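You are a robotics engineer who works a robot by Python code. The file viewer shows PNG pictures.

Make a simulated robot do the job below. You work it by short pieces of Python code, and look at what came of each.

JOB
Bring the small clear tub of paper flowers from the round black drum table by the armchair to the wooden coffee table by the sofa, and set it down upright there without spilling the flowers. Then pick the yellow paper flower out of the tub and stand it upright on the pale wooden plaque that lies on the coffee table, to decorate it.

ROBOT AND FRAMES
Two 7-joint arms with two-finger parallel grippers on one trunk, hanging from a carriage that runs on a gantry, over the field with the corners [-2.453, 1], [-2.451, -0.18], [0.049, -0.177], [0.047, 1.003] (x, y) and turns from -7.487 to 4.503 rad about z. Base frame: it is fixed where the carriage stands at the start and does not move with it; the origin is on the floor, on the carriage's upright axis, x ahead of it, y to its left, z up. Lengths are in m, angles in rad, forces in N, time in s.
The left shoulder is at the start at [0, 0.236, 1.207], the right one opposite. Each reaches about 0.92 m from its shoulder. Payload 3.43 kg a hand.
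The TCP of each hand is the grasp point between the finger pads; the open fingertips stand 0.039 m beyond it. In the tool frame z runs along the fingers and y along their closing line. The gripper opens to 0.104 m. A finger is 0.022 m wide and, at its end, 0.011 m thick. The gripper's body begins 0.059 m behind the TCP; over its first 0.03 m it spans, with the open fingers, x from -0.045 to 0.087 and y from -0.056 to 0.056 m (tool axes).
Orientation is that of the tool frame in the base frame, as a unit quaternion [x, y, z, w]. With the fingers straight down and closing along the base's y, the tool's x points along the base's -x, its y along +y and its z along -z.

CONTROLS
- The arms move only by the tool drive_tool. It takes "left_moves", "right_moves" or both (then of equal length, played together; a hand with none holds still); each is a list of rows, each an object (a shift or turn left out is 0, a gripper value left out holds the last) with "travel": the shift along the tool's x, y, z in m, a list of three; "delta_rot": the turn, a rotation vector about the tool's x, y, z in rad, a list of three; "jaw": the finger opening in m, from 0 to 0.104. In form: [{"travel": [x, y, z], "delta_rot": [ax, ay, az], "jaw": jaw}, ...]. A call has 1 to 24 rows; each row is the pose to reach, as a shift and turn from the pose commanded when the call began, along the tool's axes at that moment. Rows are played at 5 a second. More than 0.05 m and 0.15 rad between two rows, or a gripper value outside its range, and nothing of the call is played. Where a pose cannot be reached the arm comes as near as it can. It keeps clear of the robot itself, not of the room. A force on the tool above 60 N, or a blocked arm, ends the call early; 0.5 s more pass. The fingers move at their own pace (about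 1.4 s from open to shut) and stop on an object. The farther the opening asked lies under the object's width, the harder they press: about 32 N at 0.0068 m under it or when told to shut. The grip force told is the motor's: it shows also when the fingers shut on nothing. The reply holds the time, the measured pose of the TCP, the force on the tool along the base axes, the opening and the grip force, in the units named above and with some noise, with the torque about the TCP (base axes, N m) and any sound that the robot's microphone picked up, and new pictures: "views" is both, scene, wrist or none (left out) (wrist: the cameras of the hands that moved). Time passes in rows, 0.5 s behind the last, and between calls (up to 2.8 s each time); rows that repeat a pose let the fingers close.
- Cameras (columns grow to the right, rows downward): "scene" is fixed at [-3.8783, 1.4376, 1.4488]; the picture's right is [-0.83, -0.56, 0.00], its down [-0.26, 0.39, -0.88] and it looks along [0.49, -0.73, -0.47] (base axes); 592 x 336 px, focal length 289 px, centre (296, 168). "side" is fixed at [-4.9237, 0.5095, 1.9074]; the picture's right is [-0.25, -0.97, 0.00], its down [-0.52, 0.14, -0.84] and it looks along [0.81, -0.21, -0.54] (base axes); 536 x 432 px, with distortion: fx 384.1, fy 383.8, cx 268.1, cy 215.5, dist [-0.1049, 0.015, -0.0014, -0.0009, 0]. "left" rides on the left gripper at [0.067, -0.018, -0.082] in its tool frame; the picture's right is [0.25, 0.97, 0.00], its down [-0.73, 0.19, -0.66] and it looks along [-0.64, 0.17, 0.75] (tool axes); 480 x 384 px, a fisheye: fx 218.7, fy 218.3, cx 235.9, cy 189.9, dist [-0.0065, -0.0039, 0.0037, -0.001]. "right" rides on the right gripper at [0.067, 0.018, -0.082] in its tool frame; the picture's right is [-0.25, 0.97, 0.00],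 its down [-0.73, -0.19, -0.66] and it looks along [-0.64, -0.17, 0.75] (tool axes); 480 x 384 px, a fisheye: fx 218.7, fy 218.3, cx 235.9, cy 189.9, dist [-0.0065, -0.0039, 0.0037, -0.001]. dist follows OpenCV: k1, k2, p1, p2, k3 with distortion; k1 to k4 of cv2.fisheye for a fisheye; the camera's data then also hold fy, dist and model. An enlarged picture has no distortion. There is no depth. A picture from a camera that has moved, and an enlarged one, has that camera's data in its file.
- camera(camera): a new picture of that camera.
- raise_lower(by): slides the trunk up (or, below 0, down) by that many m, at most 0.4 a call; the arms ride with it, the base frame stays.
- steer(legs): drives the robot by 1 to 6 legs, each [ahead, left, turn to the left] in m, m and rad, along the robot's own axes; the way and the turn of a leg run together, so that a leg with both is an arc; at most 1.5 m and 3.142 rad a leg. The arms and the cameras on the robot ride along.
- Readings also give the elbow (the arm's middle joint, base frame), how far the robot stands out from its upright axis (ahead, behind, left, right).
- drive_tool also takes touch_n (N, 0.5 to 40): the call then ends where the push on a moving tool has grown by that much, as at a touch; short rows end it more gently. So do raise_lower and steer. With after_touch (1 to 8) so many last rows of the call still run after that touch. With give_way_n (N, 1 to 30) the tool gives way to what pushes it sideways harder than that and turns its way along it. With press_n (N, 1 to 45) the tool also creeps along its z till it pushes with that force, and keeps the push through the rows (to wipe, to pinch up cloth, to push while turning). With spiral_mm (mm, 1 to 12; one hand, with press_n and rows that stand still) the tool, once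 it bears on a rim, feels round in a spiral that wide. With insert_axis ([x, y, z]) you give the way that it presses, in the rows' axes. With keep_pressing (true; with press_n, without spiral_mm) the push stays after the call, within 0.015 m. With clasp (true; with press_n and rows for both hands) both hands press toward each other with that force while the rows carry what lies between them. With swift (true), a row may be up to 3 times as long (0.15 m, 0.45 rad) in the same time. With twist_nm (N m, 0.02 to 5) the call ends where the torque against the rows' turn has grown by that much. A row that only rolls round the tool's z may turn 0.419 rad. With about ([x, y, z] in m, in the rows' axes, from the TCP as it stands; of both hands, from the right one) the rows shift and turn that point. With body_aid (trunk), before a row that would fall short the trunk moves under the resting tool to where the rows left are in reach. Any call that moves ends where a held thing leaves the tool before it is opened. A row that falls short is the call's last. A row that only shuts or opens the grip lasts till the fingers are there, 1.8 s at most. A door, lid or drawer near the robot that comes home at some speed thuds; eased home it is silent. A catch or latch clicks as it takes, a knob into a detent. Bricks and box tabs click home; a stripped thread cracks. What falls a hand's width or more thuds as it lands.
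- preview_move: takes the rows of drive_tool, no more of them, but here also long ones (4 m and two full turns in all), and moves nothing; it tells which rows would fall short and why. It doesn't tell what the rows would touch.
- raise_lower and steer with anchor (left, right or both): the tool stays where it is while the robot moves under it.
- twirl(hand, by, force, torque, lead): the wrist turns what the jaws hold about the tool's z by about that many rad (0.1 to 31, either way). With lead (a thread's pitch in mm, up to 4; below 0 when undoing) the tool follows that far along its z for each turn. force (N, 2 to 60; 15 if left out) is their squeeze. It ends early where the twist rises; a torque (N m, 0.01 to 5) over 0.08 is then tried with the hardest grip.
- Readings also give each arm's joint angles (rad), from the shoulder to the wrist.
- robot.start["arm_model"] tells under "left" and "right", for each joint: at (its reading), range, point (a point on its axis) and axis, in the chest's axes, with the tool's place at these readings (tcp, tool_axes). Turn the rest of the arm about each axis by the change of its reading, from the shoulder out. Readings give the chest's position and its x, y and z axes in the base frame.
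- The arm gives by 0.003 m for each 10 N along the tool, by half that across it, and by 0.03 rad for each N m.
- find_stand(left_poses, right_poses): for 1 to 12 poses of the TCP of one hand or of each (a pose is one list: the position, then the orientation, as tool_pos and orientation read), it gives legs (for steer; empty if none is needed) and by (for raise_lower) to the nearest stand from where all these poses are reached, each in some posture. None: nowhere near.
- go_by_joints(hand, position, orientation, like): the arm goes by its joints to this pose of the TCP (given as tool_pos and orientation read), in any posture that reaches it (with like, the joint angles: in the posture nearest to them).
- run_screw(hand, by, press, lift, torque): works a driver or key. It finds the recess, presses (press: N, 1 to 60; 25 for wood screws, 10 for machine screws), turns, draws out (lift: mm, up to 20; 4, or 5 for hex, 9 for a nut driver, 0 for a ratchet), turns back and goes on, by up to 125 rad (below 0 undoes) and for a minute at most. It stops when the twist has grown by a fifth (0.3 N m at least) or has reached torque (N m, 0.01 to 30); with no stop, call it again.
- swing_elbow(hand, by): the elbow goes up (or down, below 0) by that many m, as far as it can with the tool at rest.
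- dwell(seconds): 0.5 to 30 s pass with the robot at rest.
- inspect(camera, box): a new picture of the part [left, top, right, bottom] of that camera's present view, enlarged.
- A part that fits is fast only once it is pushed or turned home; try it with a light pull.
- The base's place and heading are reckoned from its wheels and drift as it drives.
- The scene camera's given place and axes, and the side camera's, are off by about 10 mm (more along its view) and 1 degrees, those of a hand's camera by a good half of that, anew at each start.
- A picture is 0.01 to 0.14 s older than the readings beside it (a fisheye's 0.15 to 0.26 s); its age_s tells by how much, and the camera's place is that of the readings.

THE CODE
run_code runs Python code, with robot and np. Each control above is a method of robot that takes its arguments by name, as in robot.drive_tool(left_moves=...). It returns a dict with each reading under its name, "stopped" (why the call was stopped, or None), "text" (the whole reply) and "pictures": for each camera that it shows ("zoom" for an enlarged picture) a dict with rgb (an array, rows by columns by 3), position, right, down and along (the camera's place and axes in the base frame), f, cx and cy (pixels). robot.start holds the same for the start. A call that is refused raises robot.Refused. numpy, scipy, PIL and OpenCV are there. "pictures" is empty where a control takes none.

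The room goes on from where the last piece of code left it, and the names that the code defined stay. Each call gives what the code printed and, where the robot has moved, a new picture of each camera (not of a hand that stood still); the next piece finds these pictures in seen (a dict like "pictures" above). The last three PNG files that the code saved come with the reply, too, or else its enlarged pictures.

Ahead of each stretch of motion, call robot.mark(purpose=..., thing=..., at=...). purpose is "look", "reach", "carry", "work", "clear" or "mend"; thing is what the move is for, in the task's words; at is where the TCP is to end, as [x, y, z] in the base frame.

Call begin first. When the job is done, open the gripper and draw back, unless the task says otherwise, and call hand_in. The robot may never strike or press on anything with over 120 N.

Request:
begin()

```text
The code runs in /workdir/runs/start0.
time_s: 0.0
left_tool_pos: [0.5317, 0.1369, 0.8533]
left_orientation: [0.0, 1.0, 0.001, 0.0]
left_contact_force: [-0.6, 0.0, 0.0]
left_moment: [0.0, -0.01, 0.01]
left_opening: 0.1042
left_grip_force: 0.1
left_joint angles: [-0.183, 0.372, 0.244, 1.382, 2.023, 2.665, 2.206]
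left_elbow: [0.18, 0.201, 0.9448]
right_tool_pos: [0.3791, -0.287, 0.7678]
right_orientation: [0.0, 1.0, -0.001, 0.0]
right_contact_force: [-0.3, -0.1, -0.6]
right_moment: [-0.01, -0.01, -0.01]
right_opening: 0.1042
right_grip_force: 0.0
right_joint angles: [0.134, -0.368, 0.581, 1.658, 2.241, 2.386, 2.107]
right_elbow: [0.0112, -0.2408, 0.9063]
trunk travel left (down, up): [-0.3, 0.34]
robot x, y, heading: [0.0016, 0.0019, 0.0]
stands out: [0.595, 0.132, 0.318, 0.353]
chest position: [0.0006, -0.0001, 1.2066]
chest axes: [[1.0, 0.0, 0.0], [0.0, 1.0, 0.0], [0.0, 0.0, 1.0]]
at 0 s; pictures: scene, right, left, side
```

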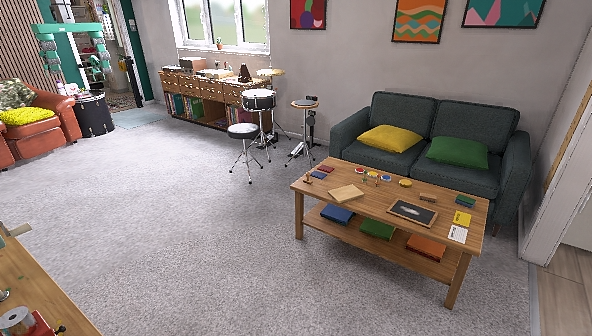

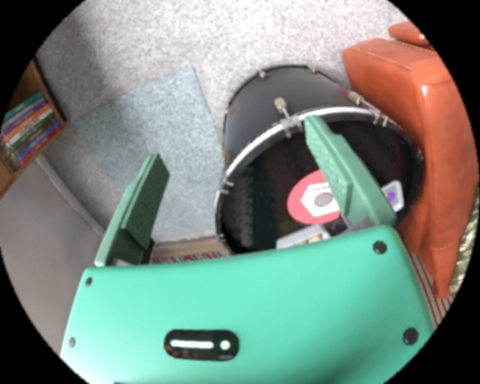

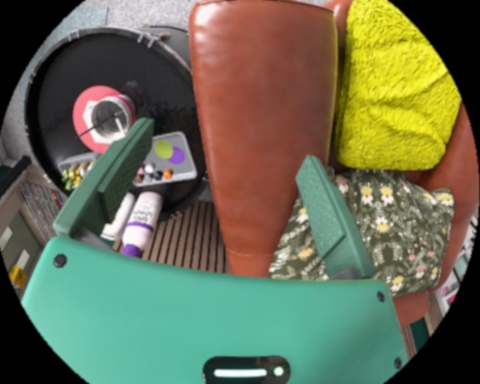

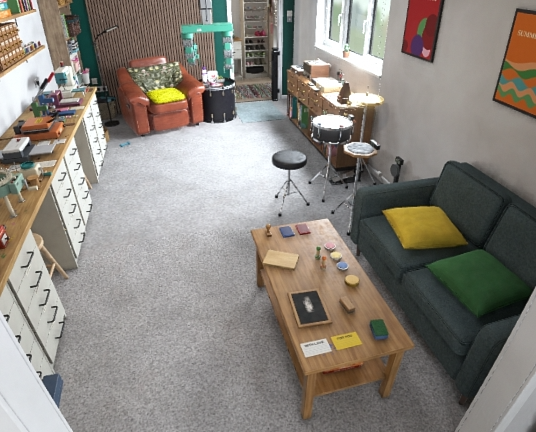

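```python
import numpy as np
from PIL import Image
print(robot.start.keys())
print(robot.start['arm_model'])
for k,v in robot.start['pictures'].items():
    print(k,{a:b for a,b in v.items() if a!='rgb'})
def save(p,name,s=1):
    im=Image.fromarray(p['rgb'] if isinstance(p,dict) else p)
    if s!=1: im=im.resize((int(im.width*s),int(im.height*s)),Image.LANCZOS)
    im.save(name)
r=robot.inspect(camera='left',box=[40,70,210,260]); zl=r['pictures']['zoom']; save(zl,'a.png')
print({a:b for a,b in zl.items() if a!='rgb'}, zl['rgb'].shape)
r=robot.inspect(camera='side',box=[180,50,260,130]); zs=r['pictures']['zoom']; save(zs,'b.png')
r=robot.inspect(camera='scene',box=[290,150,410,230]); zc=r['pictures']['zoom']; save(zc,'c.png')
```

```text
dict_keys(['stopped', 'text', 'time_s', 'left_tool_pos', 'left_orientation', 'left_contact_force', 'left_moment', 'left_opening', 'left_grip_force', 'left_joint angles', 'left_elbow', 'right_tool_pos', 'right_orientation', 'right_contact_force', 'right_moment', 'right_opening', 'right_grip_force', 'right_joint angles', 'right_elbow', 'trunk travel left (down, up)', 'robot x, y, heading', 'stands out', 'chest position', 'chest axes', 'pictures', 'arm_model'])
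{'left': {'at': [-0.18256, 0.3721, 0.24487, 1.38265, 2.02353, 2.66425, 2.2061], 'range': [[-1.8675, 1.8675], [-1.15192, 2.16421], [-0.45379, 1.65806], [0.03491, 2.56563], [-2.86234, 2.86234], [-2.86234, 2.86234], [-3.00197, 3.00197]], 'point': [[0.0, 0.2359, 0.1028], [0.0, 0.2359, 0.0], [0.0578, 0.2252, -0.1506], [0.1799, 0.2027, -0.2608], [0.303, 0.18, -0.2448], [0.5321, 0.1377, -0.1383], [0.5321, 0.1377, -0.2083]], 'axis': [[0.0, 0.0, 1.0], [-0.1815, -0.9834, 0.0], [-0.1815, -0.9834, 0.0], [-0.1815, -0.9834, 0.0], [-0.8943, 0.1651, -0.4159], [-0.697, 0.5138, 0.5002], [0.0, 0.0, 1.0]], 'slides': [False, False, False, False, False, False, False], 'tcp': [0.5321, 0.1377, -0.3528], 'tool_axes': [[-1.0, 0.0, 0.0], [-0.0001, 1.0, 0.0], [0.0, 0.0, -1.0]]}, 'right': {'at': [0.13474, -0.36896, 0.58154, 1.65859, 2.24118, 2.38656, 2.10644], 'range': [[-1.8675, 1.8675], [-1.15192, 2.16421], [-0.45379, 1.65806], [0.03491, 2.56563], [-2.86234, 2.86234], [-2.86234, 2.86234], [-3.00197, 3.00197]], 'point': [[0.0, -0.2359, 0.1028], [0.0, -0.2359, 0.0], [-0.0578, -0.2281, -0.1508], [0.0124, -0.2376, -0.3009], [0.1374, -0.2545, -0.3011], [0.3798, -0.2874, -0.2253], [0.3798, -0.2874, -0.2953]], 'axis': [[0.0, 0.0, -1.0], [-0.1343, -0.9909, 0.0], [-0.1343, -0.9909, 0.0], [-0.1343, -0.9909, 0.0], [0.9466, -0.1283, 0.2959], [0.7447, 0.4419, -0.5002], [0.0, 0.0, -1.0]], 'slides': [False, False, False, False, False, False, False], 'tcp': [0.3798, -0.2874, -0.4398], 'tool_axes': [[-1.0, 0.0, 0.0], [0.0001, 1.0, 0.0], [0.0, 0.0, -1.0]]}}
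scene {'position': array([-3.8783,  1.4376,  1.4488]), 'right': array([-0.8304, -0.5572,  0.    ]), 'down': array([-0.2646,  0.3943, -0.8801]), 'along': array([ 0.4904, -0.7308, -0.4749]), 'f': 288.9, 'cx': 296.0, 'cy': 168.0, 'age_s': 0.033}
right {'position': array([ 0.3129, -0.2704,  0.8501]), 'right': array([ 0.2538,  0.9673, -0.001 ]), 'down': array([ 0.7288, -0.1905,  0.6576]), 'along': array([ 0.636 , -0.1677, -0.7534]), 'f': 218.7, 'cx': 235.9, 'cy': 189.9, 'fy': 218.3, 'dist': array([-0.0065, -0.0039,  0.0037, -0.001 ]), 'model': 'fisheye', 'age_s': 0.154}
left {'position': array([0.4645, 0.1198, 0.9354]), 'right': array([-0.2521,  0.9677, -0.0011]), 'down': array([0.7294, 0.1909, 0.6569]), 'along': array([ 0.6359,  0.1648, -0.754 ]), 'f': 218.7, 'cx': 235.9, 'cy': 189.9, 'fy': 218.3, 'dist': array([-0.0065, -0.0039,  0.0037, -0.001 ]), 'model': 'fisheye', 'age_s': 0.216}
side {'position': array([-4.9237,  0.5095,  1.9074]), 'right': array([-0.2503, -0.9682,  0.    ]), 'down': array([-0.5236,  0.1353, -0.8411]), 'along': array([ 0.8144, -0.2105, -0.5408]), 'f': 384.1, 'cx': 268.1, 'cy': 215.5, 'fy': 383.8, 'dist': array([-0.1049,  0.015 , -0.0014, -0.0009,  0.    ]), 'model': 'radial', 'age_s': 0.028}
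{'position': array([0.4645, 0.1198, 0.9354]), 'right': array([-0.2521,  0.9677, -0.0011]), 'down': array([0.7294, 0.1909, 0.6569]), 'along': array([ 0.6359,  0.1648, -0.754 ]), 'f': 339.8, 'cx': 518.4, 'cy': 316.7, 'age_s': 0.216} (480, 480, 3)
at 0 s; pictures: a.png, b.png, c.png
```

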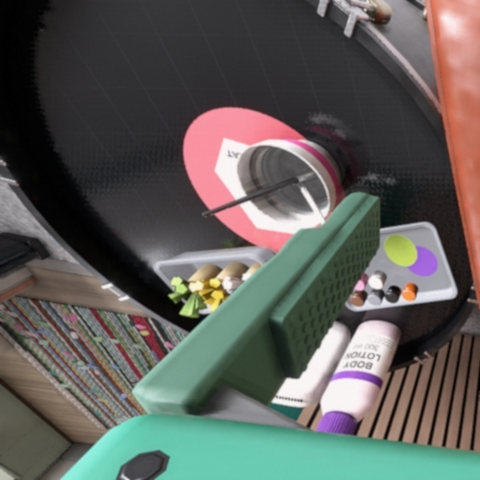

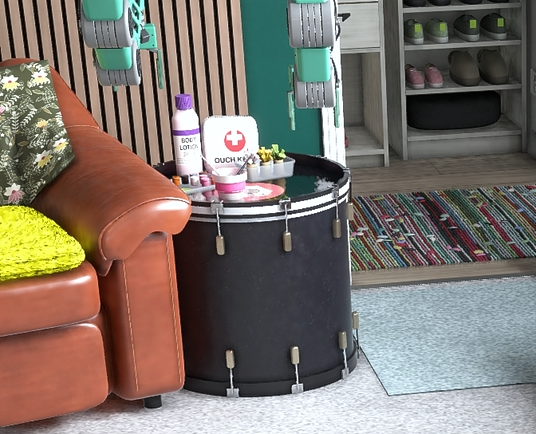

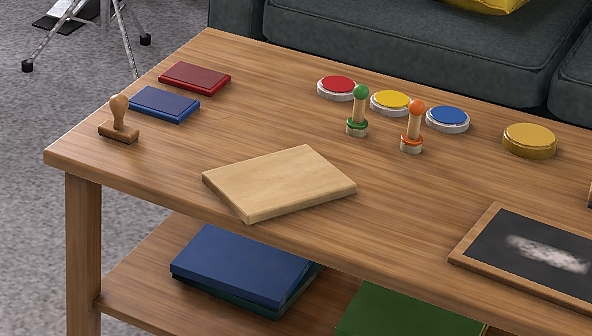

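```python
r=robot.inspect(camera='side',box=[208,66,232,84]); zs2=r['pictures']['zoom']; save(zs2,'a.png',1.5)
r=robot.inspect(camera='scene',box=[65,75,110,110]); zc2=r['pictures']['zoom']; save(zc2,'b.png',1.5)
r=robot.inspect(camera='left',box=[55,145,115,205]); zl2=r['pictures']['zoom']; save(zl2,'c.png',1.5)
for z in (zs2,zc2,zl2): print({a:b for a,b in z.items() if a!='rgb'}, z['rgb'].shape)
```

```text
{'position': array([-4.9237,  0.5095,  1.9074]), 'right': array([-0.2503, -0.9682,  0.    ]), 'down': array([-0.5236,  0.1353, -0.8411]), 'along': array([ 0.8144, -0.2105, -0.5408]), 'f': 5555.5, 'cx': 973.6, 'cy': 2279.8, 'age_s': 0.028} (434, 536, 3)
{'position': array([-3.8783,  1.4376,  1.4488]), 'right': array([-0.8304, -0.5572,  0.    ]), 'down': array([-0.2646,  0.3943, -0.8801]), 'along': array([ 0.4904, -0.7308, -0.4749]), 'f': 2773.2, 'cx': 2297.6, 'cy': 892.8, 'age_s': 0.033} (336, 592, 3)
{'position': array([0.4645, 0.1198, 0.9354]), 'right': array([-0.2521,  0.9677, -0.0011]), 'down': array([0.7294, 0.1909, 0.6569]), 'along': array([ 0.6359,  0.1648, -0.754 ]), 'f': 957.7, 'cx': 1073.5, 'cy': 329.2, 'age_s': 0.216} (480, 480, 3)
at 0 s; pictures: a.png, b.png, c.png
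```

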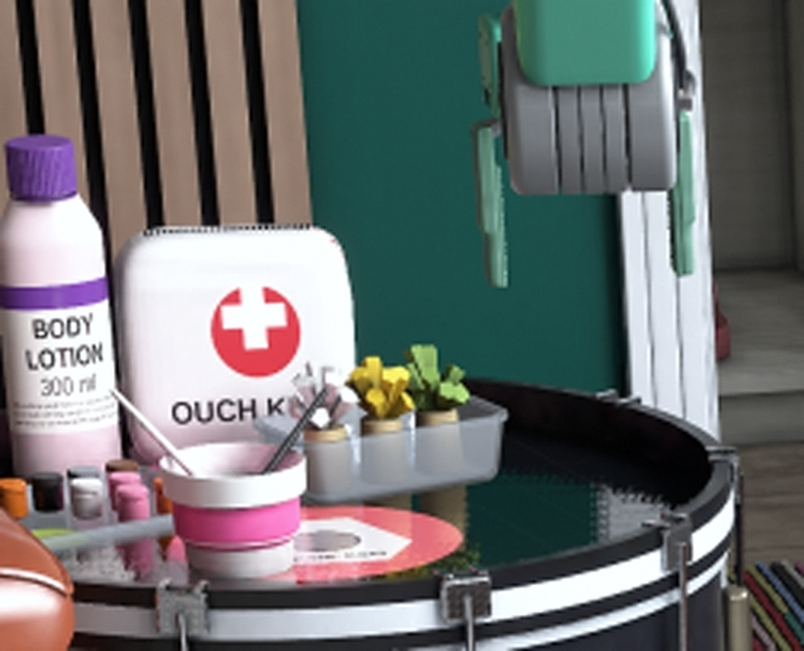

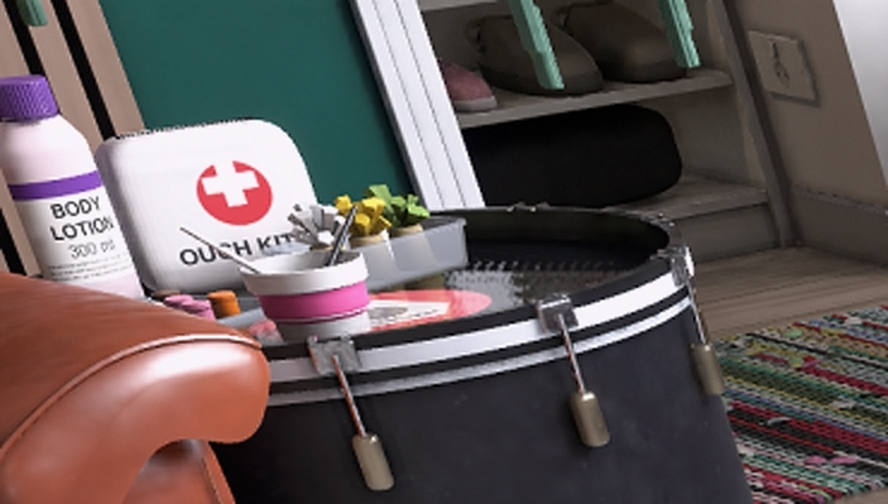

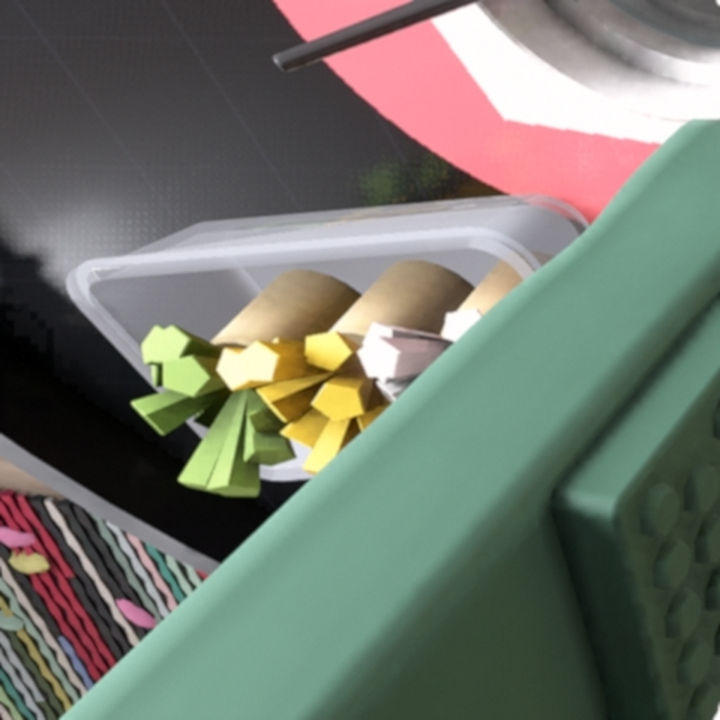

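```python
r=robot.inspect(camera='right',box=[260,170,360,270]); zr2=r['pictures']['zoom']; save(zr2,'a.png',1.5)
r=robot.inspect(camera='side',box=[240,210,420,370]); zs3=r['pictures']['zoom']; save(zs3,'b.png',1.8)
r=robot.inspect(camera='scene',box=[280,150,500,280]); zc3=r['pictures']['zoom']; save(zc3,'c.png',1.8)
for z in (zr2,zs3,zc3): print({a:b for a,b in z.items() if a!='rgb'}, z['rgb'].shape)
```

```text
{'position': array([ 0.3129, -0.2704,  0.8501]), 'right': array([ 0.2538,  0.9673, -0.001 ]), 'down': array([ 0.7288, -0.1905,  0.6576]), 'along': array([ 0.636 , -0.1677, -0.7534]), 'f': 848.6, 'cx': -94.2, 'cy': 98.0, 'age_s': 0.154} (480, 480, 3)
{'position': array([-4.9237,  0.5095,  1.9074]), 'right': array([-0.2503, -0.9682,  0.    ]), 'down': array([-0.5236,  0.1353, -0.8411]), 'along': array([ 0.8144, -0.2105, -0.5408]), 'f': 1003.6, 'cx': 99.3, 'cy': 14.2, 'age_s': 0.028} (434, 536, 3)
{'position': array([-3.8783,  1.4376,  1.4488]), 'right': array([-0.8304, -0.5572,  0.    ]), 'down': array([-0.2646,  0.3943, -0.8801]), 'along': array([ 0.4904, -0.7308, -0.4749]), 'f': 746.6, 'cx': 53.0, 'cy': 46.5, 'age_s': 0.033} (336, 592, 3)
at 0 s; pictures: a.png, b.png, c.png
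```

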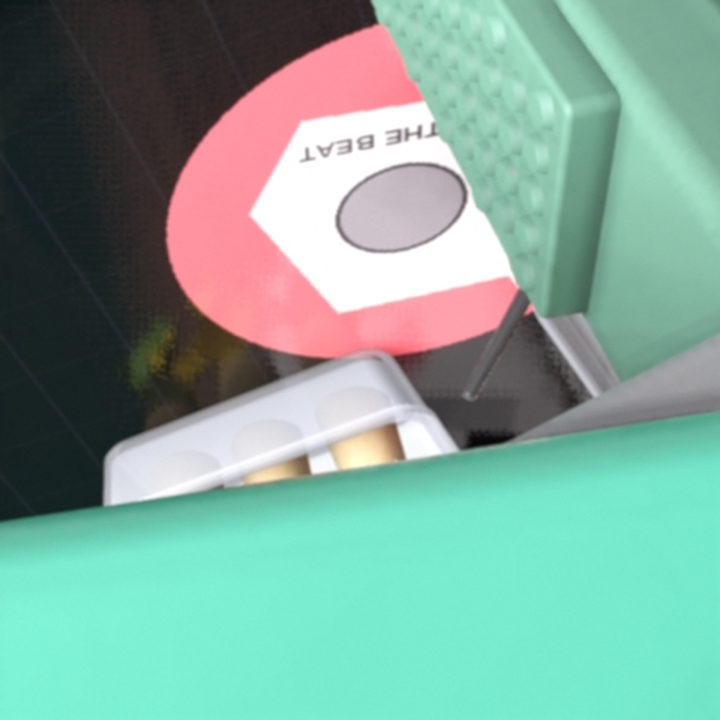

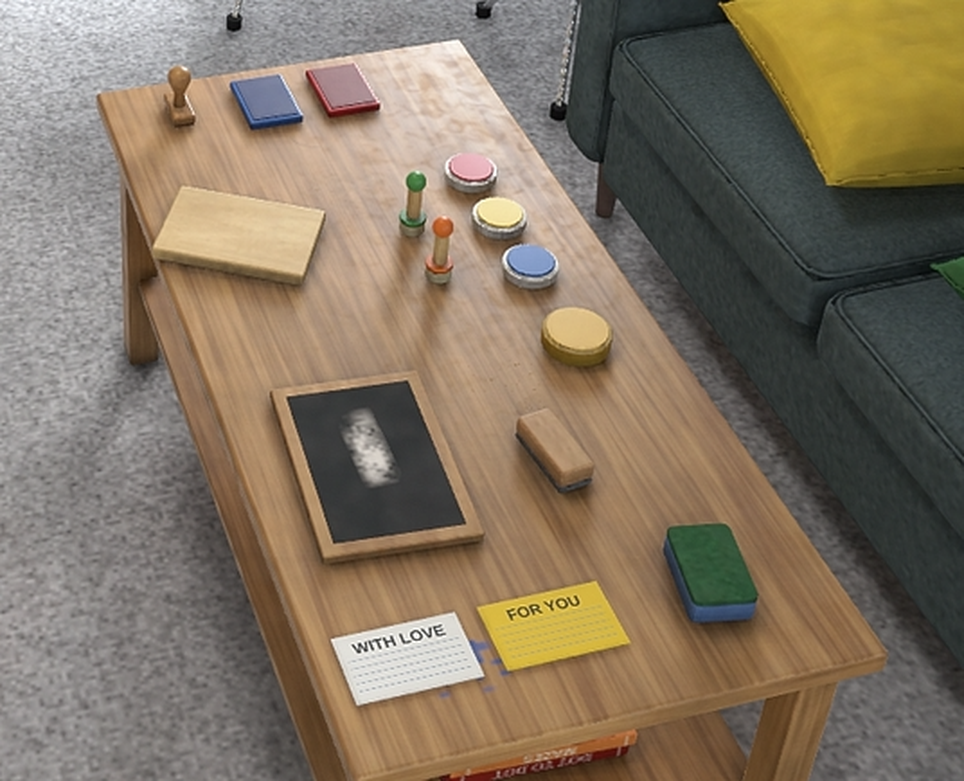

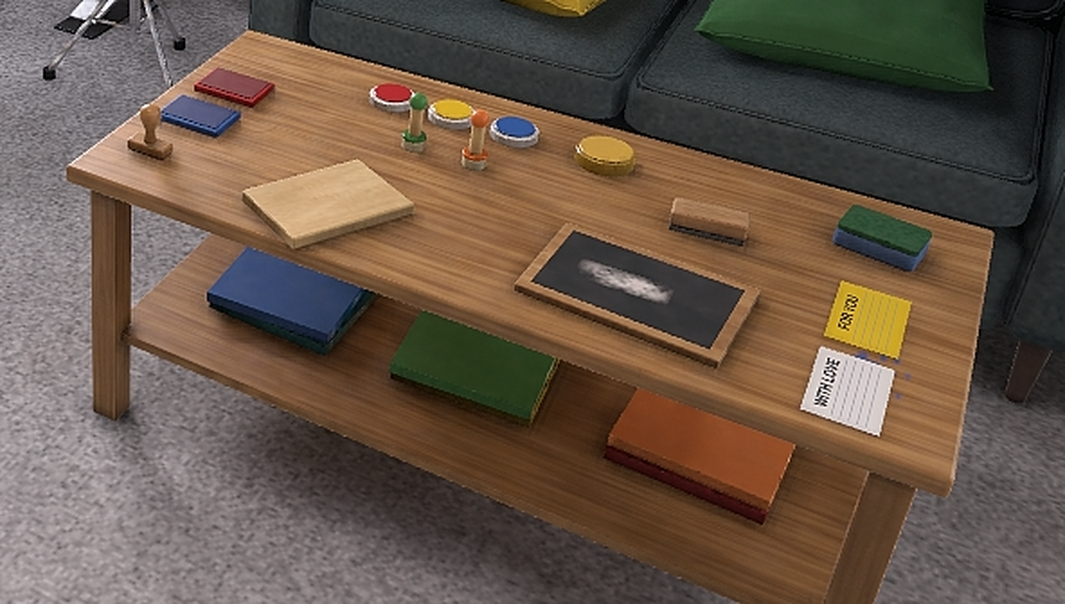

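```python
import cv2
from scipy.spatial.transform import Rotation as Rot
def ray(p,u,v,s=1):
    # s: scale of saved image
    u=(u+0.5)/s-0.5; v=(v+0.5)/s-0.5
    m=p.get('model')
    fy=p.get('fy',p['f'])
    if m=='fisheye':
        K=np.array([[p['f'],0,p['cx']],[0,fy,p['cy']],[0,0,1.]])
        x,y=(u-p['cx'])/p['f'],(v-p['cy'])/fy
        td=np.hypot(x,y); th=td
        k=p['dist']
        for i in range(20):
            th=td/(1+k[0]*th**2+k[1]*th**4+k[2]*th**6+k[3]*th**8)
        d=np.array([x/td*np.sin(th),y/td*np.sin(th),np.cos(th)])
    elif m=='radial':
        K=np.array([[p['f'],0,p['cx']],[0,fy,p['cy']],[0,0,1.]])
        q=cv2.undistortPoints(np.array([[[u,v]]],float),K,np.array(p['dist']))[0,0]
        d=np.array([q[0],q[1],1.])
    else:
        d=np.array([(u-p['cx'])/p['f'],(v-p['cy'])/fy,1.])
    w=d[0]*np.array(p['right'])+d[1]*np.array(p['down'])+d[2]*np.array(p['along'])
    return np.array(p['position']),w/np.linalg.norm(w)
def proj(p,X,s=1):
    X=np.array(X,float)-p['position']
    x,y,z=X@p['right'],X@p['down'],X@p['along']
    fy=p.get('fy',p['f']); m=p.get('model')
    if m=='fisheye':
        r=np.hypot(x,y); th=np.arctan2(r,z); k=p['dist']
        td=th*(1+k[0]*th**2+k[1]*th**4+k[2]*th**6+k[3]*th**8)
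        u,v=p['cx']+p['f']*td*x/r,p['cy']+fy*td*y/r
    elif m=='radial':
        K=np.array([[p['f'],0,p['cx']],[0,fy,p['cy']],[0,0,1.]])
        q=cv2.projectPoints(np.array([[x,y,z]]),np.zeros(3),np.zeros(3),K,np.array(p['dist']))[0][0,0]; u,v=q
    else: u,v=p['cx']+p['f']*x/z,p['cy']+fy*y/z
    return np.array([(u+0.5)*s-0.5,(v+0.5)*s-0.5])
def tri(*rays):
    A=np.zeros((3,3));b=np.zeros(3)
    for o,d in rays:
        M=np.eye(3)-np.outer(d,d);A+=M;b+=M@o
    X=np.linalg.solve(A,b)
    res=[np.linalg.norm(np.cross(X-o,d)) for o,d in rays]
    return np.round(X,4),np.round(res,4)
def onz(r,z):
    o,d=r; return np.round(o+d*(z-o[2])/d[2],4)
np.set_printoptions(suppress=True,precision=4)
# black brush tip
print('brush tip',tri(ray(zl2,280,62,1.5),ray(zr2,470,396,1.5)))
print('tub near-left rim corner', tri(ray(zl2,72,275,1.5),ray(zr2,108,455,1.5)))
print('tub near-right rim corner', tri(ray(zl2,505,232,1.5),ray(zr2,425,408,1.5)))
print('tub near-right bottom corner', tri(ray(zl2,560,200,1.5),ray(zr2,380,353,1.5)))
print('hex corner', tri(ray(zl2,508,121,1.5),ray(zr2,340,312,1.5)))
# table
for n,a,b in [('corner NE',(97,95),(68,168)),('corner SE',(461,40),(249,31)),('corner SW',(886,658),(993,232)),
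  ('plq1',(185,186),(243,194)),('plq2',(325,209),(359,159)),('plq3',(303,277),(414,204)),('plq4',(152,251),(294,240)),
  ('green ball',(416,181),(419,102)),('orange ball',(443,226),(480,119)),('stamp',(180,76),(150,113)),('chalk1',(271,388),(515,284)),('chalk2',(416,371),(568,224)),('chalk3',(483,535),(760,289)),('chalk4',(324,557),(719,358))]:
    print(n,tri(ray(zs3,*a,1.8),ray(zc3,*b,1.8)))
```

```text
brush tip (array([ 0.6958, -0.1626,  0.5895]), array([0.0048, 0.0048]))
tub near-left rim corner (array([ 0.8201, -0.2903,  0.5248]), array([0.0211, 0.0211]))
tub near-right rim corner (array([ 0.7778, -0.1574,  0.5354]), array([0.0051, 0.0051]))
tub near-right bottom corner (array([ 0.7899, -0.1634,  0.4965]), array([0.0056, 0.0056]))
hex corner (array([ 0.7669, -0.1781,  0.4897]), array([0.0058, 0.0058]))
corner NE (array([-2.9345,  0.1147,  0.4641]), array([0.0243, 0.0243]))
corner SE (array([-2.9358, -0.4205,  0.4646]), array([0.0268, 0.0268]))
corner SW (array([-4.0273, -0.4058,  0.4714]), array([0.0197, 0.0197]))
plq1 (array([-3.1803,  0.0549,  0.4783]), array([0.0252, 0.0252]))
plq2 (array([-3.2797, -0.0984,  0.4884]), array([0.0243, 0.0243]))
plq3 (array([-3.3872, -0.0354,  0.4848]), array([0.0218, 0.0218]))
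plq4 (array([-3.2924,  0.1252,  0.4826]), array([0.0209, 0.0209]))
green ball (array([-3.321 , -0.1987,  0.5446]), array([0.0234, 0.0234]))
orange ball (array([-3.4097, -0.1985,  0.5449]), array([0.023, 0.023]))
stamp (array([-3.0078,  0.0153,  0.5284]), array([0.0232, 0.0232]))
chalk1 (array([-3.5529,  0.0558,  0.4816]), array([0.0229, 0.0229]))
chalk2 (array([-3.5677, -0.1085,  0.4814]), array([0.0228, 0.0228]))
chalk3 (array([-3.8025, -0.0907,  0.4832]), array([0.0196, 0.0196]))
chalk4 (array([-3.7896,  0.0732,  0.4848]), array([0.019, 0.019]))
at 0 s; pictures: none, as the robot has not moved
```

```python
for z in (0.535,0.55):
  print(z)
  for n,a in [('NL corner',(70,275)),('near edge1',(120,258)),('near edge2',(470,228)),('NR',(535,265)),('left edge',(130,360)),('far-left',(270,478)),('far2',(305,478))]:
    print(n,onz(ray(zl2,*a,1.5),z))
# calibrate fixed cameras with the right fingertips
st=robot.start
tp=np.array(st['right_tool_pos'])
for sgn in (1,-1):
    X=tp+np.array([0,sgn*0.0575,-0.039])
    print(sgn,proj(zs2,X,1.5),proj(zc2,X,1.5))
S=st['pictures']['side'];C=st['pictures']['scene']
for n,a,b in [('stool',(289,157),(243,129)),('snare',(332,121),(258,93)),('pad',(360,148),(304,103)),('cymbal',(364,99),(270,72))]:
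    print(n,tri(ray(S,*a),ray(C,*b)))
r=robot.inspect(camera='side',box=[260,70,420,230]); zs4=r['pictures']['zoom']; save(zs4,'a.png',1.5)
r=robot.inspect(camera='side',box=[213,73,227,84]); zs5=r['pictures']['zoom']; save(zs5,'b.png',1.8)
r=robot.inspect(camera='side',box=[110,10,260,140]); zs6=r['pictures']['zoom']; save(zs6,'c.png',1.8)
```

```text
0.535
NL corner [ 0.8377 -0.3036  0.535 ]
near edge1 [ 0.8262 -0.2852  0.535 ]
near edge2 [ 0.7853 -0.1726  0.535 ]
NR [ 0.7951 -0.1556  0.535 ]
left edge [ 0.8715 -0.2984  0.535 ]
far-left [ 0.919  -0.2701  0.535 ]
far2 [ 0.9157 -0.2576  0.535 ]
0.55
NL corner [ 0.8237 -0.2878  0.55  ]
near edge1 [ 0.8127 -0.27    0.55  ]
near edge2 [ 0.7733 -0.1616  0.55  ]
NR [ 0.7827 -0.1453  0.55  ]
left edge [ 0.8563 -0.2827  0.55  ]
far-left [ 0.9019 -0.2555  0.55  ]
far2 [ 0.8988 -0.2435  0.55  ]
1 [463.2596 346.5269] [474.6004  27.9381]
-1 [648.6254 335.7668] [612.9478   6.9307]
stool (array([-2.0054, -0.4334,  0.5039]), array([0.0339, 0.0339]))
snare (array([-1.8112, -0.8988,  0.7245]), array([0.0356, 0.0356]))
pad (array([-2.396 , -0.8936,  0.7046]), array([0.0308, 0.0308]))
cymbal (array([-1.696 , -1.2598,  0.875 ]), array([0.0346, 0.0346]))
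at 0 s; pictures: a.png, b.png, c.png
```

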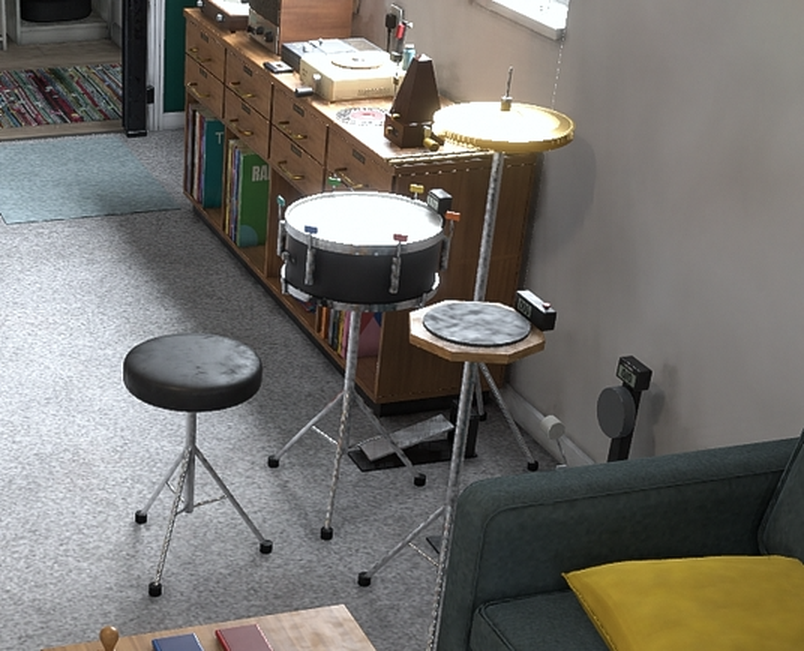

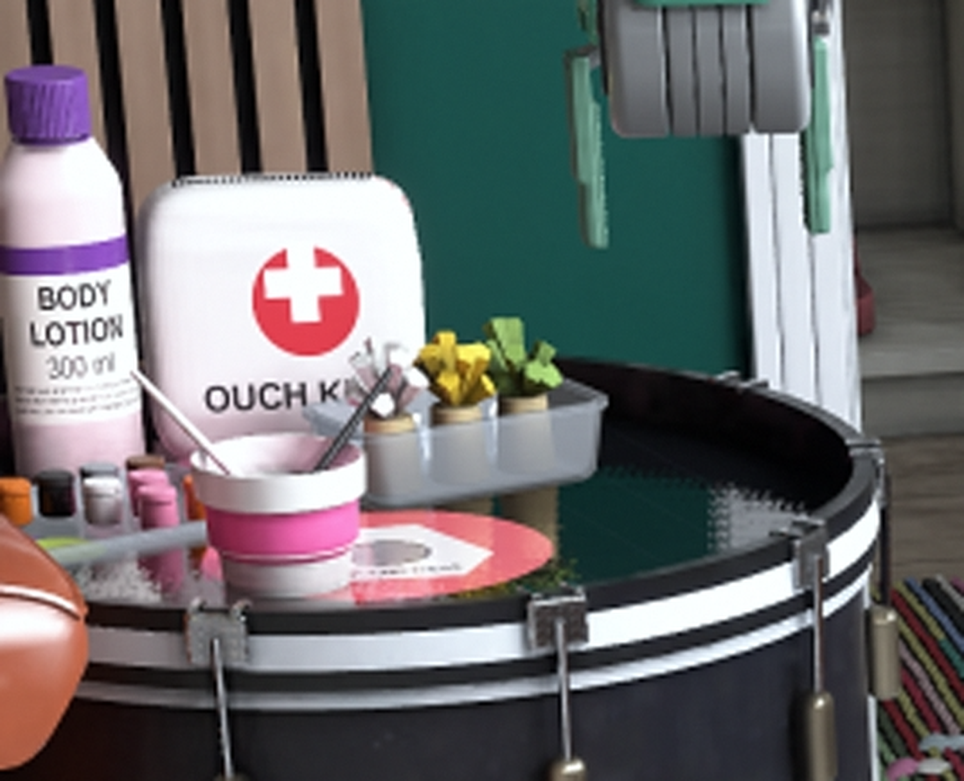

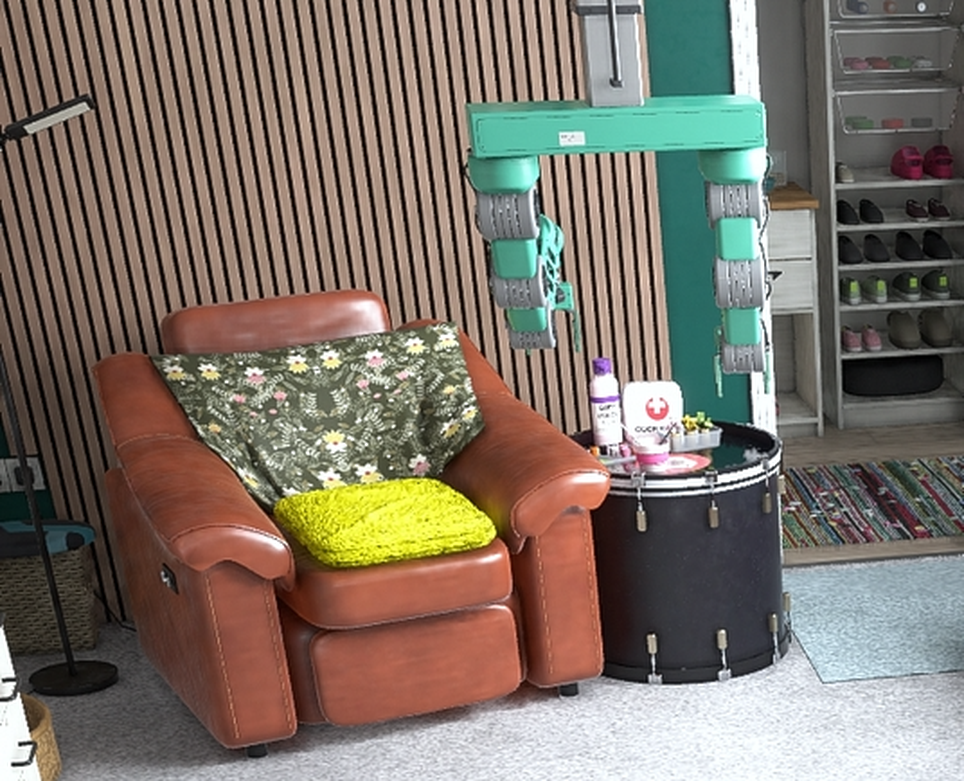

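```python
from scipy.optimize import least_squares
def corr(p,dv,dt=np.zeros(3)):
    # dv: rotation in camera axes, dt: shift in camera axes
    q=dict(p); B=np.array([p['right'],p['down'],p['along']]).T
    B2=B@Rot.from_rotvec(dv).as_matrix()
    q['right'],q['down'],q['along']=B2.T; q['position']=np.array(p['position'])+B@dt
    return q
cams=['side','scene','left','right']
obs={ # name: list of (cam,pic,u,v,scale,sigma px)
'brush':[('side',zs5,390,370,1.8,4),('scene',zc2,358,203,1.5,4),('left',zl2,280,62,1.5,3),('right',zr2,470,396,1.5,3)],
'wbrush':[('side',zs2,111,392,1.5,3),('scene',zc2,181,228,1.5,3)],
'hexA':[('left',zl2,508,121,1.5,3),('right',zr2,340,312,1.5,3)],
'hexB':[('left',zl,215,171,1,2),('right',zr2,250,214,1.5,3),('side',zs5,492,555,1.8,5)],
'hexC':[('left',zl,222,138,1,2),('right',zr2,303,121,1.5,3)],
'cap':[('side',zs2,41,141,1.5,3),('scene',zc2,20,80,1.5,4)],
'cross':[('side',zs2,255,330,1.5,3),('scene',zc2,234,192,1.5,3)],
'tubNL':[('side',zs2,503,412,1.5,6),('scene',zc2,464,220,1.5,6),('left',zl2,72,275,1.5,8)],
'greentop':[('side',zs2,423,349,1.5,6),('scene',zc2,378,188,1.5,6),('left',zl2,222,482,1.5,10)],
'fR1':[('side',zs2,497,287,1.5,3),('scene',zc2,552,88,1.5,3)],
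'fR2':[('side',zs2,683,276,1.5,3),('scene',zc2,690,66,1.5,3)],
}
tab=[('cNE',(97,95),(68,168)),('cSE',(461,40),(249,31)),('cSW',(886,658),(993,232)),
  ('plq1',(185,186),(243,194)),('plq2',(325,209),(359,159)),('plq3',(303,277),(414,204)),('plq4',(152,251),(294,240)),
  ('gball',(416,181),(419,102)),('oball',(443,226),(480,119)),('stamp',(180,76),(150,113)),('ch1',(271,388),(515,284)),('ch2',(416,371),(568,224)),('ch3',(483,535),(760,289)),('ch4',(324,557),(719,358)),
  ('card1',(331,638),(800,409)),('card2',(455,612),(821,347)),('card3',(598,581),(844,281)),('card4',(630,643),(913,301)),('card5',(358,705),(879,435))]
for n,a,b in tab: obs[n]=[('side',zs3,*a,1.8,2),('scene',zc3,*b,1.8,2)]
names=list(obs)
X0=np.array([tri(*[ray(o[1],o[2],o[3],o[4]) for o in obs[n]])[0] for n in names])
known={'fR1':tp+[0,0.0575,-0.039],'fR2':tp+[0,-0.0575,-0.039]}
def resf(x):
    cp={c:x[6*i:6*i+6] for i,c in enumerate(cams)}; X=dict(zip(names,x[24:].reshape(-1,3)))
    r=[]
    for c in cams:
        k=1 if c in('side','scene') else 0.55
        r+=list(cp[c][:3]/(0.012*k))+list(cp[c][3:]/(0.008*k))
    for n in names:
        for c,p,u,v,s,sg in obs[n]:
            r+=list((proj(corr(p,cp[c][:3],cp[c][3:]),X[n],s)-[u,v])/sg)
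    for n in known: r+=list((X[n]-known[n])/0.002)
    for grp in (['cNE','cSE','cSW'],['card1','card2','card3','card4','card5'],['plq1','plq2','plq3','plq4'],['ch1','ch2','ch3','ch4'],['hexA','hexB','hexC']):
        z=np.array([X[g][2] for g in grp]); r+=list((z-z.mean())/0.001)
    return np.array(r)
sol=least_squares(resf,np.r_[np.zeros(24),X0.ravel()],loss='soft_l1')
CP={c:sol.x[6*i:6*i+6] for i,c in enumerate(cams)}; XX=dict(zip(names,sol.x[24:].reshape(-1,3)))
print(sol.cost, np.abs(sol.fun).max())
for c in cams: print(c,CP[c])
for n in names: print(n,XX[n])
def cc(p,c): return corr(p,CP[c][:3],CP[c][3:])
```

```text
10.919530263342565 1.6393034957826416
side [-0.0058 -0.0032 -0.0021 -0.0008  0.0038 -0.0014]
scene [ 0.0085 -0.0114  0.0013 -0.0021 -0.006   0.0012]
left [ 0.0004 -0.0006  0.0014  0.     -0.0005 -0.001 ]
right [-0.0085  0.0036  0.0011  0.003   0.006  -0.0031]
brush [ 0.6925 -0.1592  0.6001]
wbrush [ 0.6981 -0.02    0.6058]
hexA [ 0.7623 -0.1744  0.5027]
hexB [ 0.6927 -0.2076  0.5026]
hexC [ 0.6487 -0.1867  0.503 ]
cap [ 0.9152 -0.0088  0.7167]
cross [ 0.9095 -0.1394  0.591 ]
tubNL [ 0.8243 -0.2906  0.5476]
greentop [ 0.8748 -0.2453  0.5788]
fR1 [ 0.3791 -0.2295  0.7282]
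fR2 [ 0.3789 -0.3449  0.7283]
cNE [-2.9156  0.1168  0.4579]
cSE [-2.9114 -0.4233  0.4579]
cSW [-4.0104 -0.4192  0.4579]
plq1 [-3.1649  0.0567  0.4761]
plq2 [-3.2574 -0.1034  0.4766]
plq3 [-3.3691 -0.0382  0.4764]
plq4 [-3.2762  0.1253  0.4763]
gball [-3.3016 -0.2018  0.5375]
oball [-3.3908 -0.2024  0.5375]
stamp [-2.9892  0.0168  0.523 ]
ch1 [-3.5369  0.0526  0.4733]
ch2 [-3.5505 -0.1131  0.4733]
ch3 [-3.7869 -0.0972  0.4733]
ch4 [-3.7749  0.0677  0.4735]
card1 [-3.8641  0.0905  0.4647]
card2 [-3.8649 -0.0362  0.4647]
card3 [-3.8657 -0.1877  0.4649]
card4 [-3.9407 -0.186   0.465 ]
card5 [-3.9405  0.0892  0.4647]
at 0 s; pictures: none, as the robot has not moved
```

```python
AM=st['arm_model']
def fk(hand,q,chest=np.zeros(3),head=0.):
    m=AM[hand]; R=np.eye(3); t=np.zeros(3); pts=[]
    for i in range(7):
        p=np.array(m['point'][i]); a=np.array(m['axis'][i]); a=a/np.linalg.norm(a)
        pts.append(R@p+t)
        Ri=Rot.from_rotvec(a*(q[i]-m['at'][i])).as_matrix()
        t=t+R@(p-Ri@p); R=R@Ri
    tcp=R@np.array(m['tcp'])+t; Rt=R@np.array(m['tool_axes']).T
    Rz=Rot.from_euler('z',head).as_matrix()
    return Rz@tcp+chest,Rz@Rt,np.array(pts)@Rz.T+chest
def Rdown(yaw):
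    # yaw 0: tool x = -X, y=+Y
    return Rot.from_euler('z',yaw).as_matrix()@np.diag([-1.,1,-1])
def quat(R): return list(Rot.from_matrix(R).as_quat())
def ik(hand,pos,R,q0,chest,head):
    lo,hi=np.array(AM[hand]['range']).T
    def f(q):
        p,Rt,_=fk(hand,q,chest,head)
        return np.r_[(p-pos)*100,Rot.from_matrix(Rt@R.T).as_rotvec()*30,(q-q0)*0.05]
    s=least_squares(f,np.clip(q0,lo+1e-3,hi-1e-3),bounds=(lo,hi))
    return s.x,np.linalg.norm(s.fun[:3])/100,np.linalg.norm(s.fun[3:6])/30
yg=np.radians(19.5)+np.pi/2
print(Rdown(yg))
q0=np.array(st['right_joint angles'])
for z,d in ((0.88,0),(0.56,0.18),(0.56,0.2),(0.72,0.2)):
    q,e,er=ik('right',np.array([0.843,-0.2,z]),Rdown(yg),q0,np.array([0.04,-0.12,1.2066-d]),1.1)
    print(z,d,q,round(e,4),round(er,4),fk('right',q,np.array([0.04,-0.12,1.2066-d]),1.1)[2][3])
for P,yw in (([-3.15,-0.2,0.52],np.pi*1.5),([-3.267,0.01,0.54],np.pi*1.5),([-3.267,0.01,0.64],np.pi*1.5)):
    ch=np.array([-2.445,-0.0,1.2066-0.2])
    q2,e,er=ik('right',np.array(P),Rdown(yw),q,ch,4.3)
    print(P,q2,round(e,4),round(er,4),fk('right',q2,ch,4.3)[2][3])
r=robot.find_stand(right_poses=[[0.843,-0.2,0.56]+quat(Rdown(yg)),[0.843,-0.2,0.72]+quat(Rdown(yg))]); print(r['text'] if isinstance(r,dict) and 'text' in r else r)
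r=robot.find_stand(right_poses=[[-3.15,-0.2,0.52]+quat(Rdown(1.5*np.pi)),[-3.267,0.01,0.54]+quat(Rdown(1.5*np.pi))]); print(r['text'] if isinstance(r,dict) and 'text' in r else r)
r=robot.inspect(camera='scene',box=[25,10,125,110]); zc6=r['pictures']['zoom']; save(zc6,'a.png',1.8)
r=robot.inspect(camera='left',box=[85,170,175,260]); zl6=r['pictures']['zoom']; save(zl6,'b.png',1.5)
```

```text
[[ 0.3338 -0.9426  0.    ]
 [-0.9426 -0.3338  0.    ]
 [ 0.      0.     -1.    ]]
0.88 0 [1.0545 0.4071 0.6617 0.8176 2.2206 2.4152 0.355 ] 0.0 0.0 [ 0.4738 -0.2168  1.0133]
0.56 0.18 [1.0545 0.4834 0.2965 0.8362 2.4927 1.9758 0.627 ] 0.0 0.0 [ 0.4655 -0.2172  0.7949]
0.56 0.2 [1.0545 0.4641 0.3414 0.8576 2.4555 2.0449 0.5899] 0.0 0.0 [ 0.465  -0.2172  0.7771]
0.72 0.2 [1.0545 0.4041 0.805  0.7246 2.1495 2.51   0.2839] 0.0 0.0 [ 0.4781 -0.2166  0.8359]
[-3.15, -0.2, 0.52] [0.6161 0.3323 0.4539 0.8002 2.5147 1.9331 1.4861] 0.0 0.0 [-2.827  -0.0054  0.7661]
[-3.267, 0.01, 0.54] [1.0197 0.5527 0.3664 0.6283 2.5421 1.878  1.1099] 0.0 0.0 [-2.8951  0.0619  0.8008]
[-3.267, 0.01, 0.64] [1.0197 0.4974 0.54   0.738  2.3524 2.2202 0.9202] 0.0 0.0 [-2.8943  0.062   0.8147]
legs: [[0.049, -0.1505, 0.0], [0.0, 0.0, 1.571]]
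by: -0.3
legs: None
by: None
at 0 s; pictures: scene, side, a.png, b.png
```

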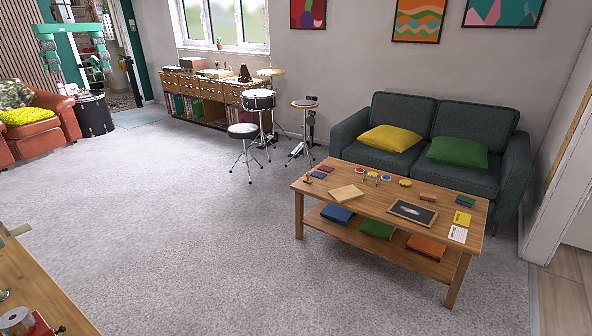

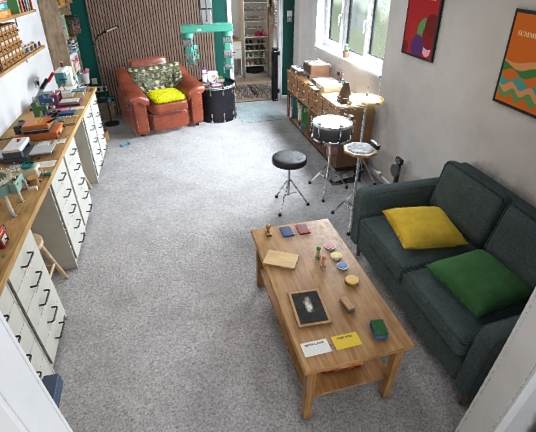

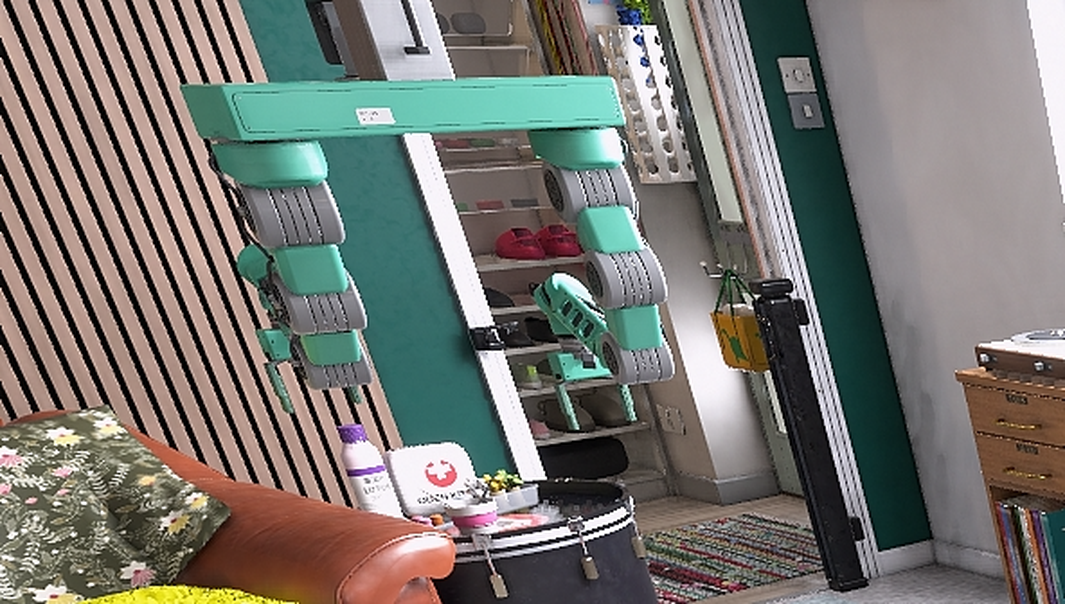

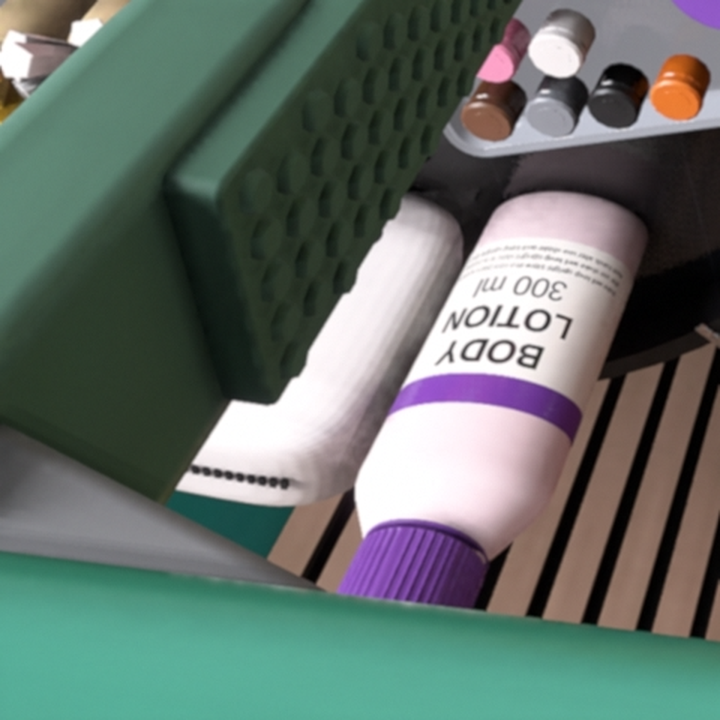

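```python
def rel(p0,R0,p,R,jaw=None):
    row={'travel':list(map(float,R0.T@(np.array(p)-p0))),'delta_rot':list(map(float,Rot.from_matrix(R0.T@R).as_rotvec()))}
    if jaw is not None: row['jaw']=float(jaw)
    return row
p0=np.array(st['right_tool_pos']); R0=Rot.from_quat(st['right_orientation']).as_matrix()
for z in (0.77,0.86):
  for x in (0.55,0.6,0.62,0.65,0.68):
    r=robot.preview_move(right_moves=[rel(p0,R0,[x,-0.236,z],Rdown(0.8))])
    print(x,z,r['text'][:400].replace('\n',' | '))
for P in ([0.843,-0.2,0.56],[0.843,-0.2,0.72],[-3.15,-0.2,0.52],[-3.267,0.01,0.54],[-3.0,0,0.52]):
    r=robot.find_stand(right_poses=[P+quat(Rdown(yg if P[0]>0 else 1.5*np.pi))]); print(P,r['text'].replace('\n',' | '))
```

```text
0.55 0.77 every row is in reach
0.6 0.77 every row is in reach
0.62 0.77 every row is in reach
0.65 0.77 every row is in reach
0.68 0.77 right hand would fall short: row 1 (row 1: the arm is stretched; short by 0.012 m and 0.035 rad; the last pose is in reach with the trunk moved by -0.05 m; with body_aid the robot looks for a place from which the rows are in reach)
0.55 0.86 every row is in reach
0.6 0.86 every row is in reach
0.62 0.86 every row is in reach
0.65 0.86 every row is in reach
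0.68 0.86 every row is in reach
[0.843, -0.2, 0.56] legs: [[0.049, -0.1505, 0.0], [0.0, 0.0, 1.571]] | by: -0.3
[0.843, -0.2, 0.72] legs: [[0.049, -0.1505, 0.0], [0.0, 0.0, 1.571]] | by: -0.2
[-3.15, -0.2, 0.52] legs: None | by: None
[-3.267, 0.01, 0.54] legs: None | by: None
[-3.0, 0, 0.52] legs: None | by: None
at 0 s; pictures: scene, side
```

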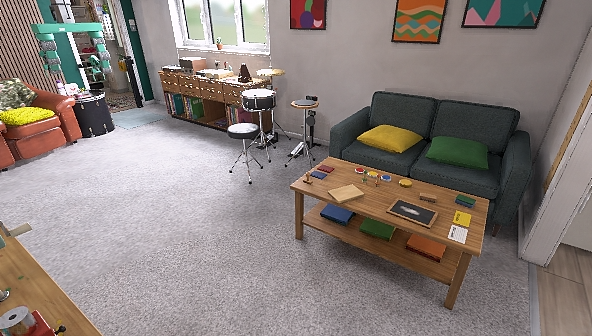

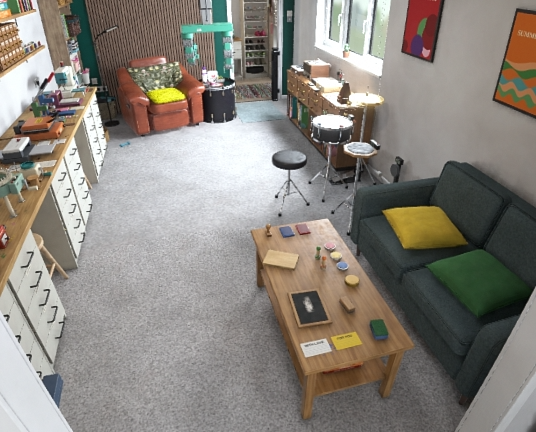

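```python
def arc(cur,tgt):
    th=tgt[2]-cur[2]; d=np.array(tgt[:2])-np.array(cur[:2])
    a=cur[2]+th/2; k=np.sinc(th/2/np.pi)
    v=np.array([[np.cos(a),np.sin(a)],[-np.sin(a),np.cos(a)]])@d/k
    return [float(v[0]),float(v[1]),float(th)]
def show(r,keys=('time_s','stopped','right_tool_pos','right_orientation','right_contact_force','right_moment','right_opening','right_grip_force','right_joint angles','right_elbow','left_tool_pos','robot x, y, heading','chest position','trunk travel left (down, up)')):
    for k in keys:
        if k in r: print(k,':',r[k])
    t=[l for l in r['text'].split('\n') if ':' not in l or l.split(':')[0] not in r]
    print(t)
leg=arc(st['robot x, y, heading'],[0.03,-0.12,1.15]); print(leg)
robot.mark(purpose='reach',thing='small clear tub of paper flowers',at=[0.843,-0.2,0.56])
r=robot.steer(legs=[leg]); show(r); last=r
```

```text
[-0.044893651869481764, -0.12448984461655536, 1.15]
time_s : 3.3
stopped : None
right_tool_pos : [0.4452, 0.108, 0.7667]
right_orientation : [-0.545, 0.839, -0.001, 0.0]
right_contact_force : [0.4, -0.6, -0.4]
right_moment : [0.0, -0.03, 0.0]
right_opening : 0.1042
right_grip_force : 0.2
right_joint angles : [0.134, -0.368, 0.581, 1.658, 2.241, 2.388, 2.107]
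right_elbow : [0.2493, -0.2057, 0.9038]
left_tool_pos : [0.118, 0.419, 0.8543]
robot x, y, heading : [0.0259, -0.122, 1.153]
chest position : [0.0281, -0.122, 1.2071]
trunk travel left (down, up) : [-0.3, 0.34]
[]
at 3 s; pictures: scene, right, left, side
```

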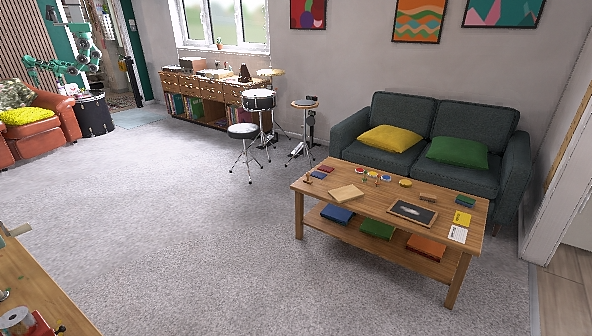

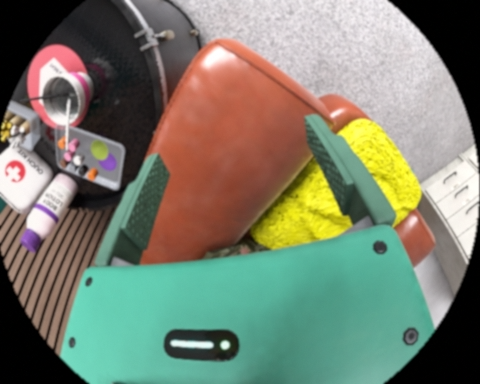

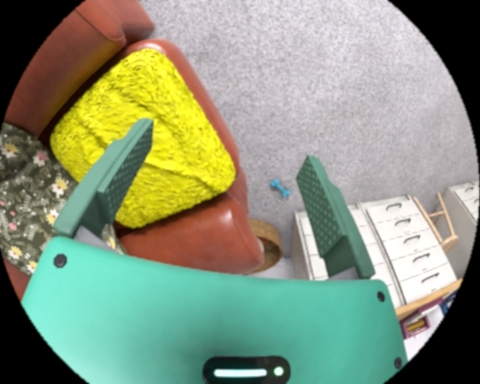

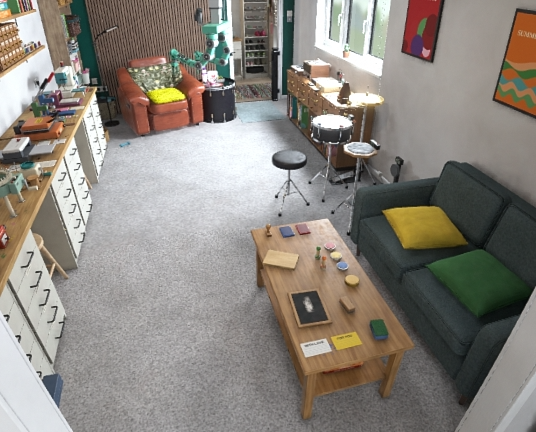

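```python
r=robot.inspect(camera='right',box=[0,90,90,220]); zr7=r['pictures']['zoom']; save(zr7,'a.png',1.8)
print({a:b for a,b in zr7.items() if a!='rgb'})
```

```text
{'position': array([0.4013, 0.0533, 0.8495]), 'right': array([-0.7815,  0.6239, -0.0014]), 'down': array([0.4696, 0.5897, 0.6571]), 'along': array([ 0.4108,  0.5129, -0.7539]), 'f': 200.6, 'cx': 430.2, 'cy': 430.2, 'age_s': 0.182}
at 3 s; pictures: a.png
```

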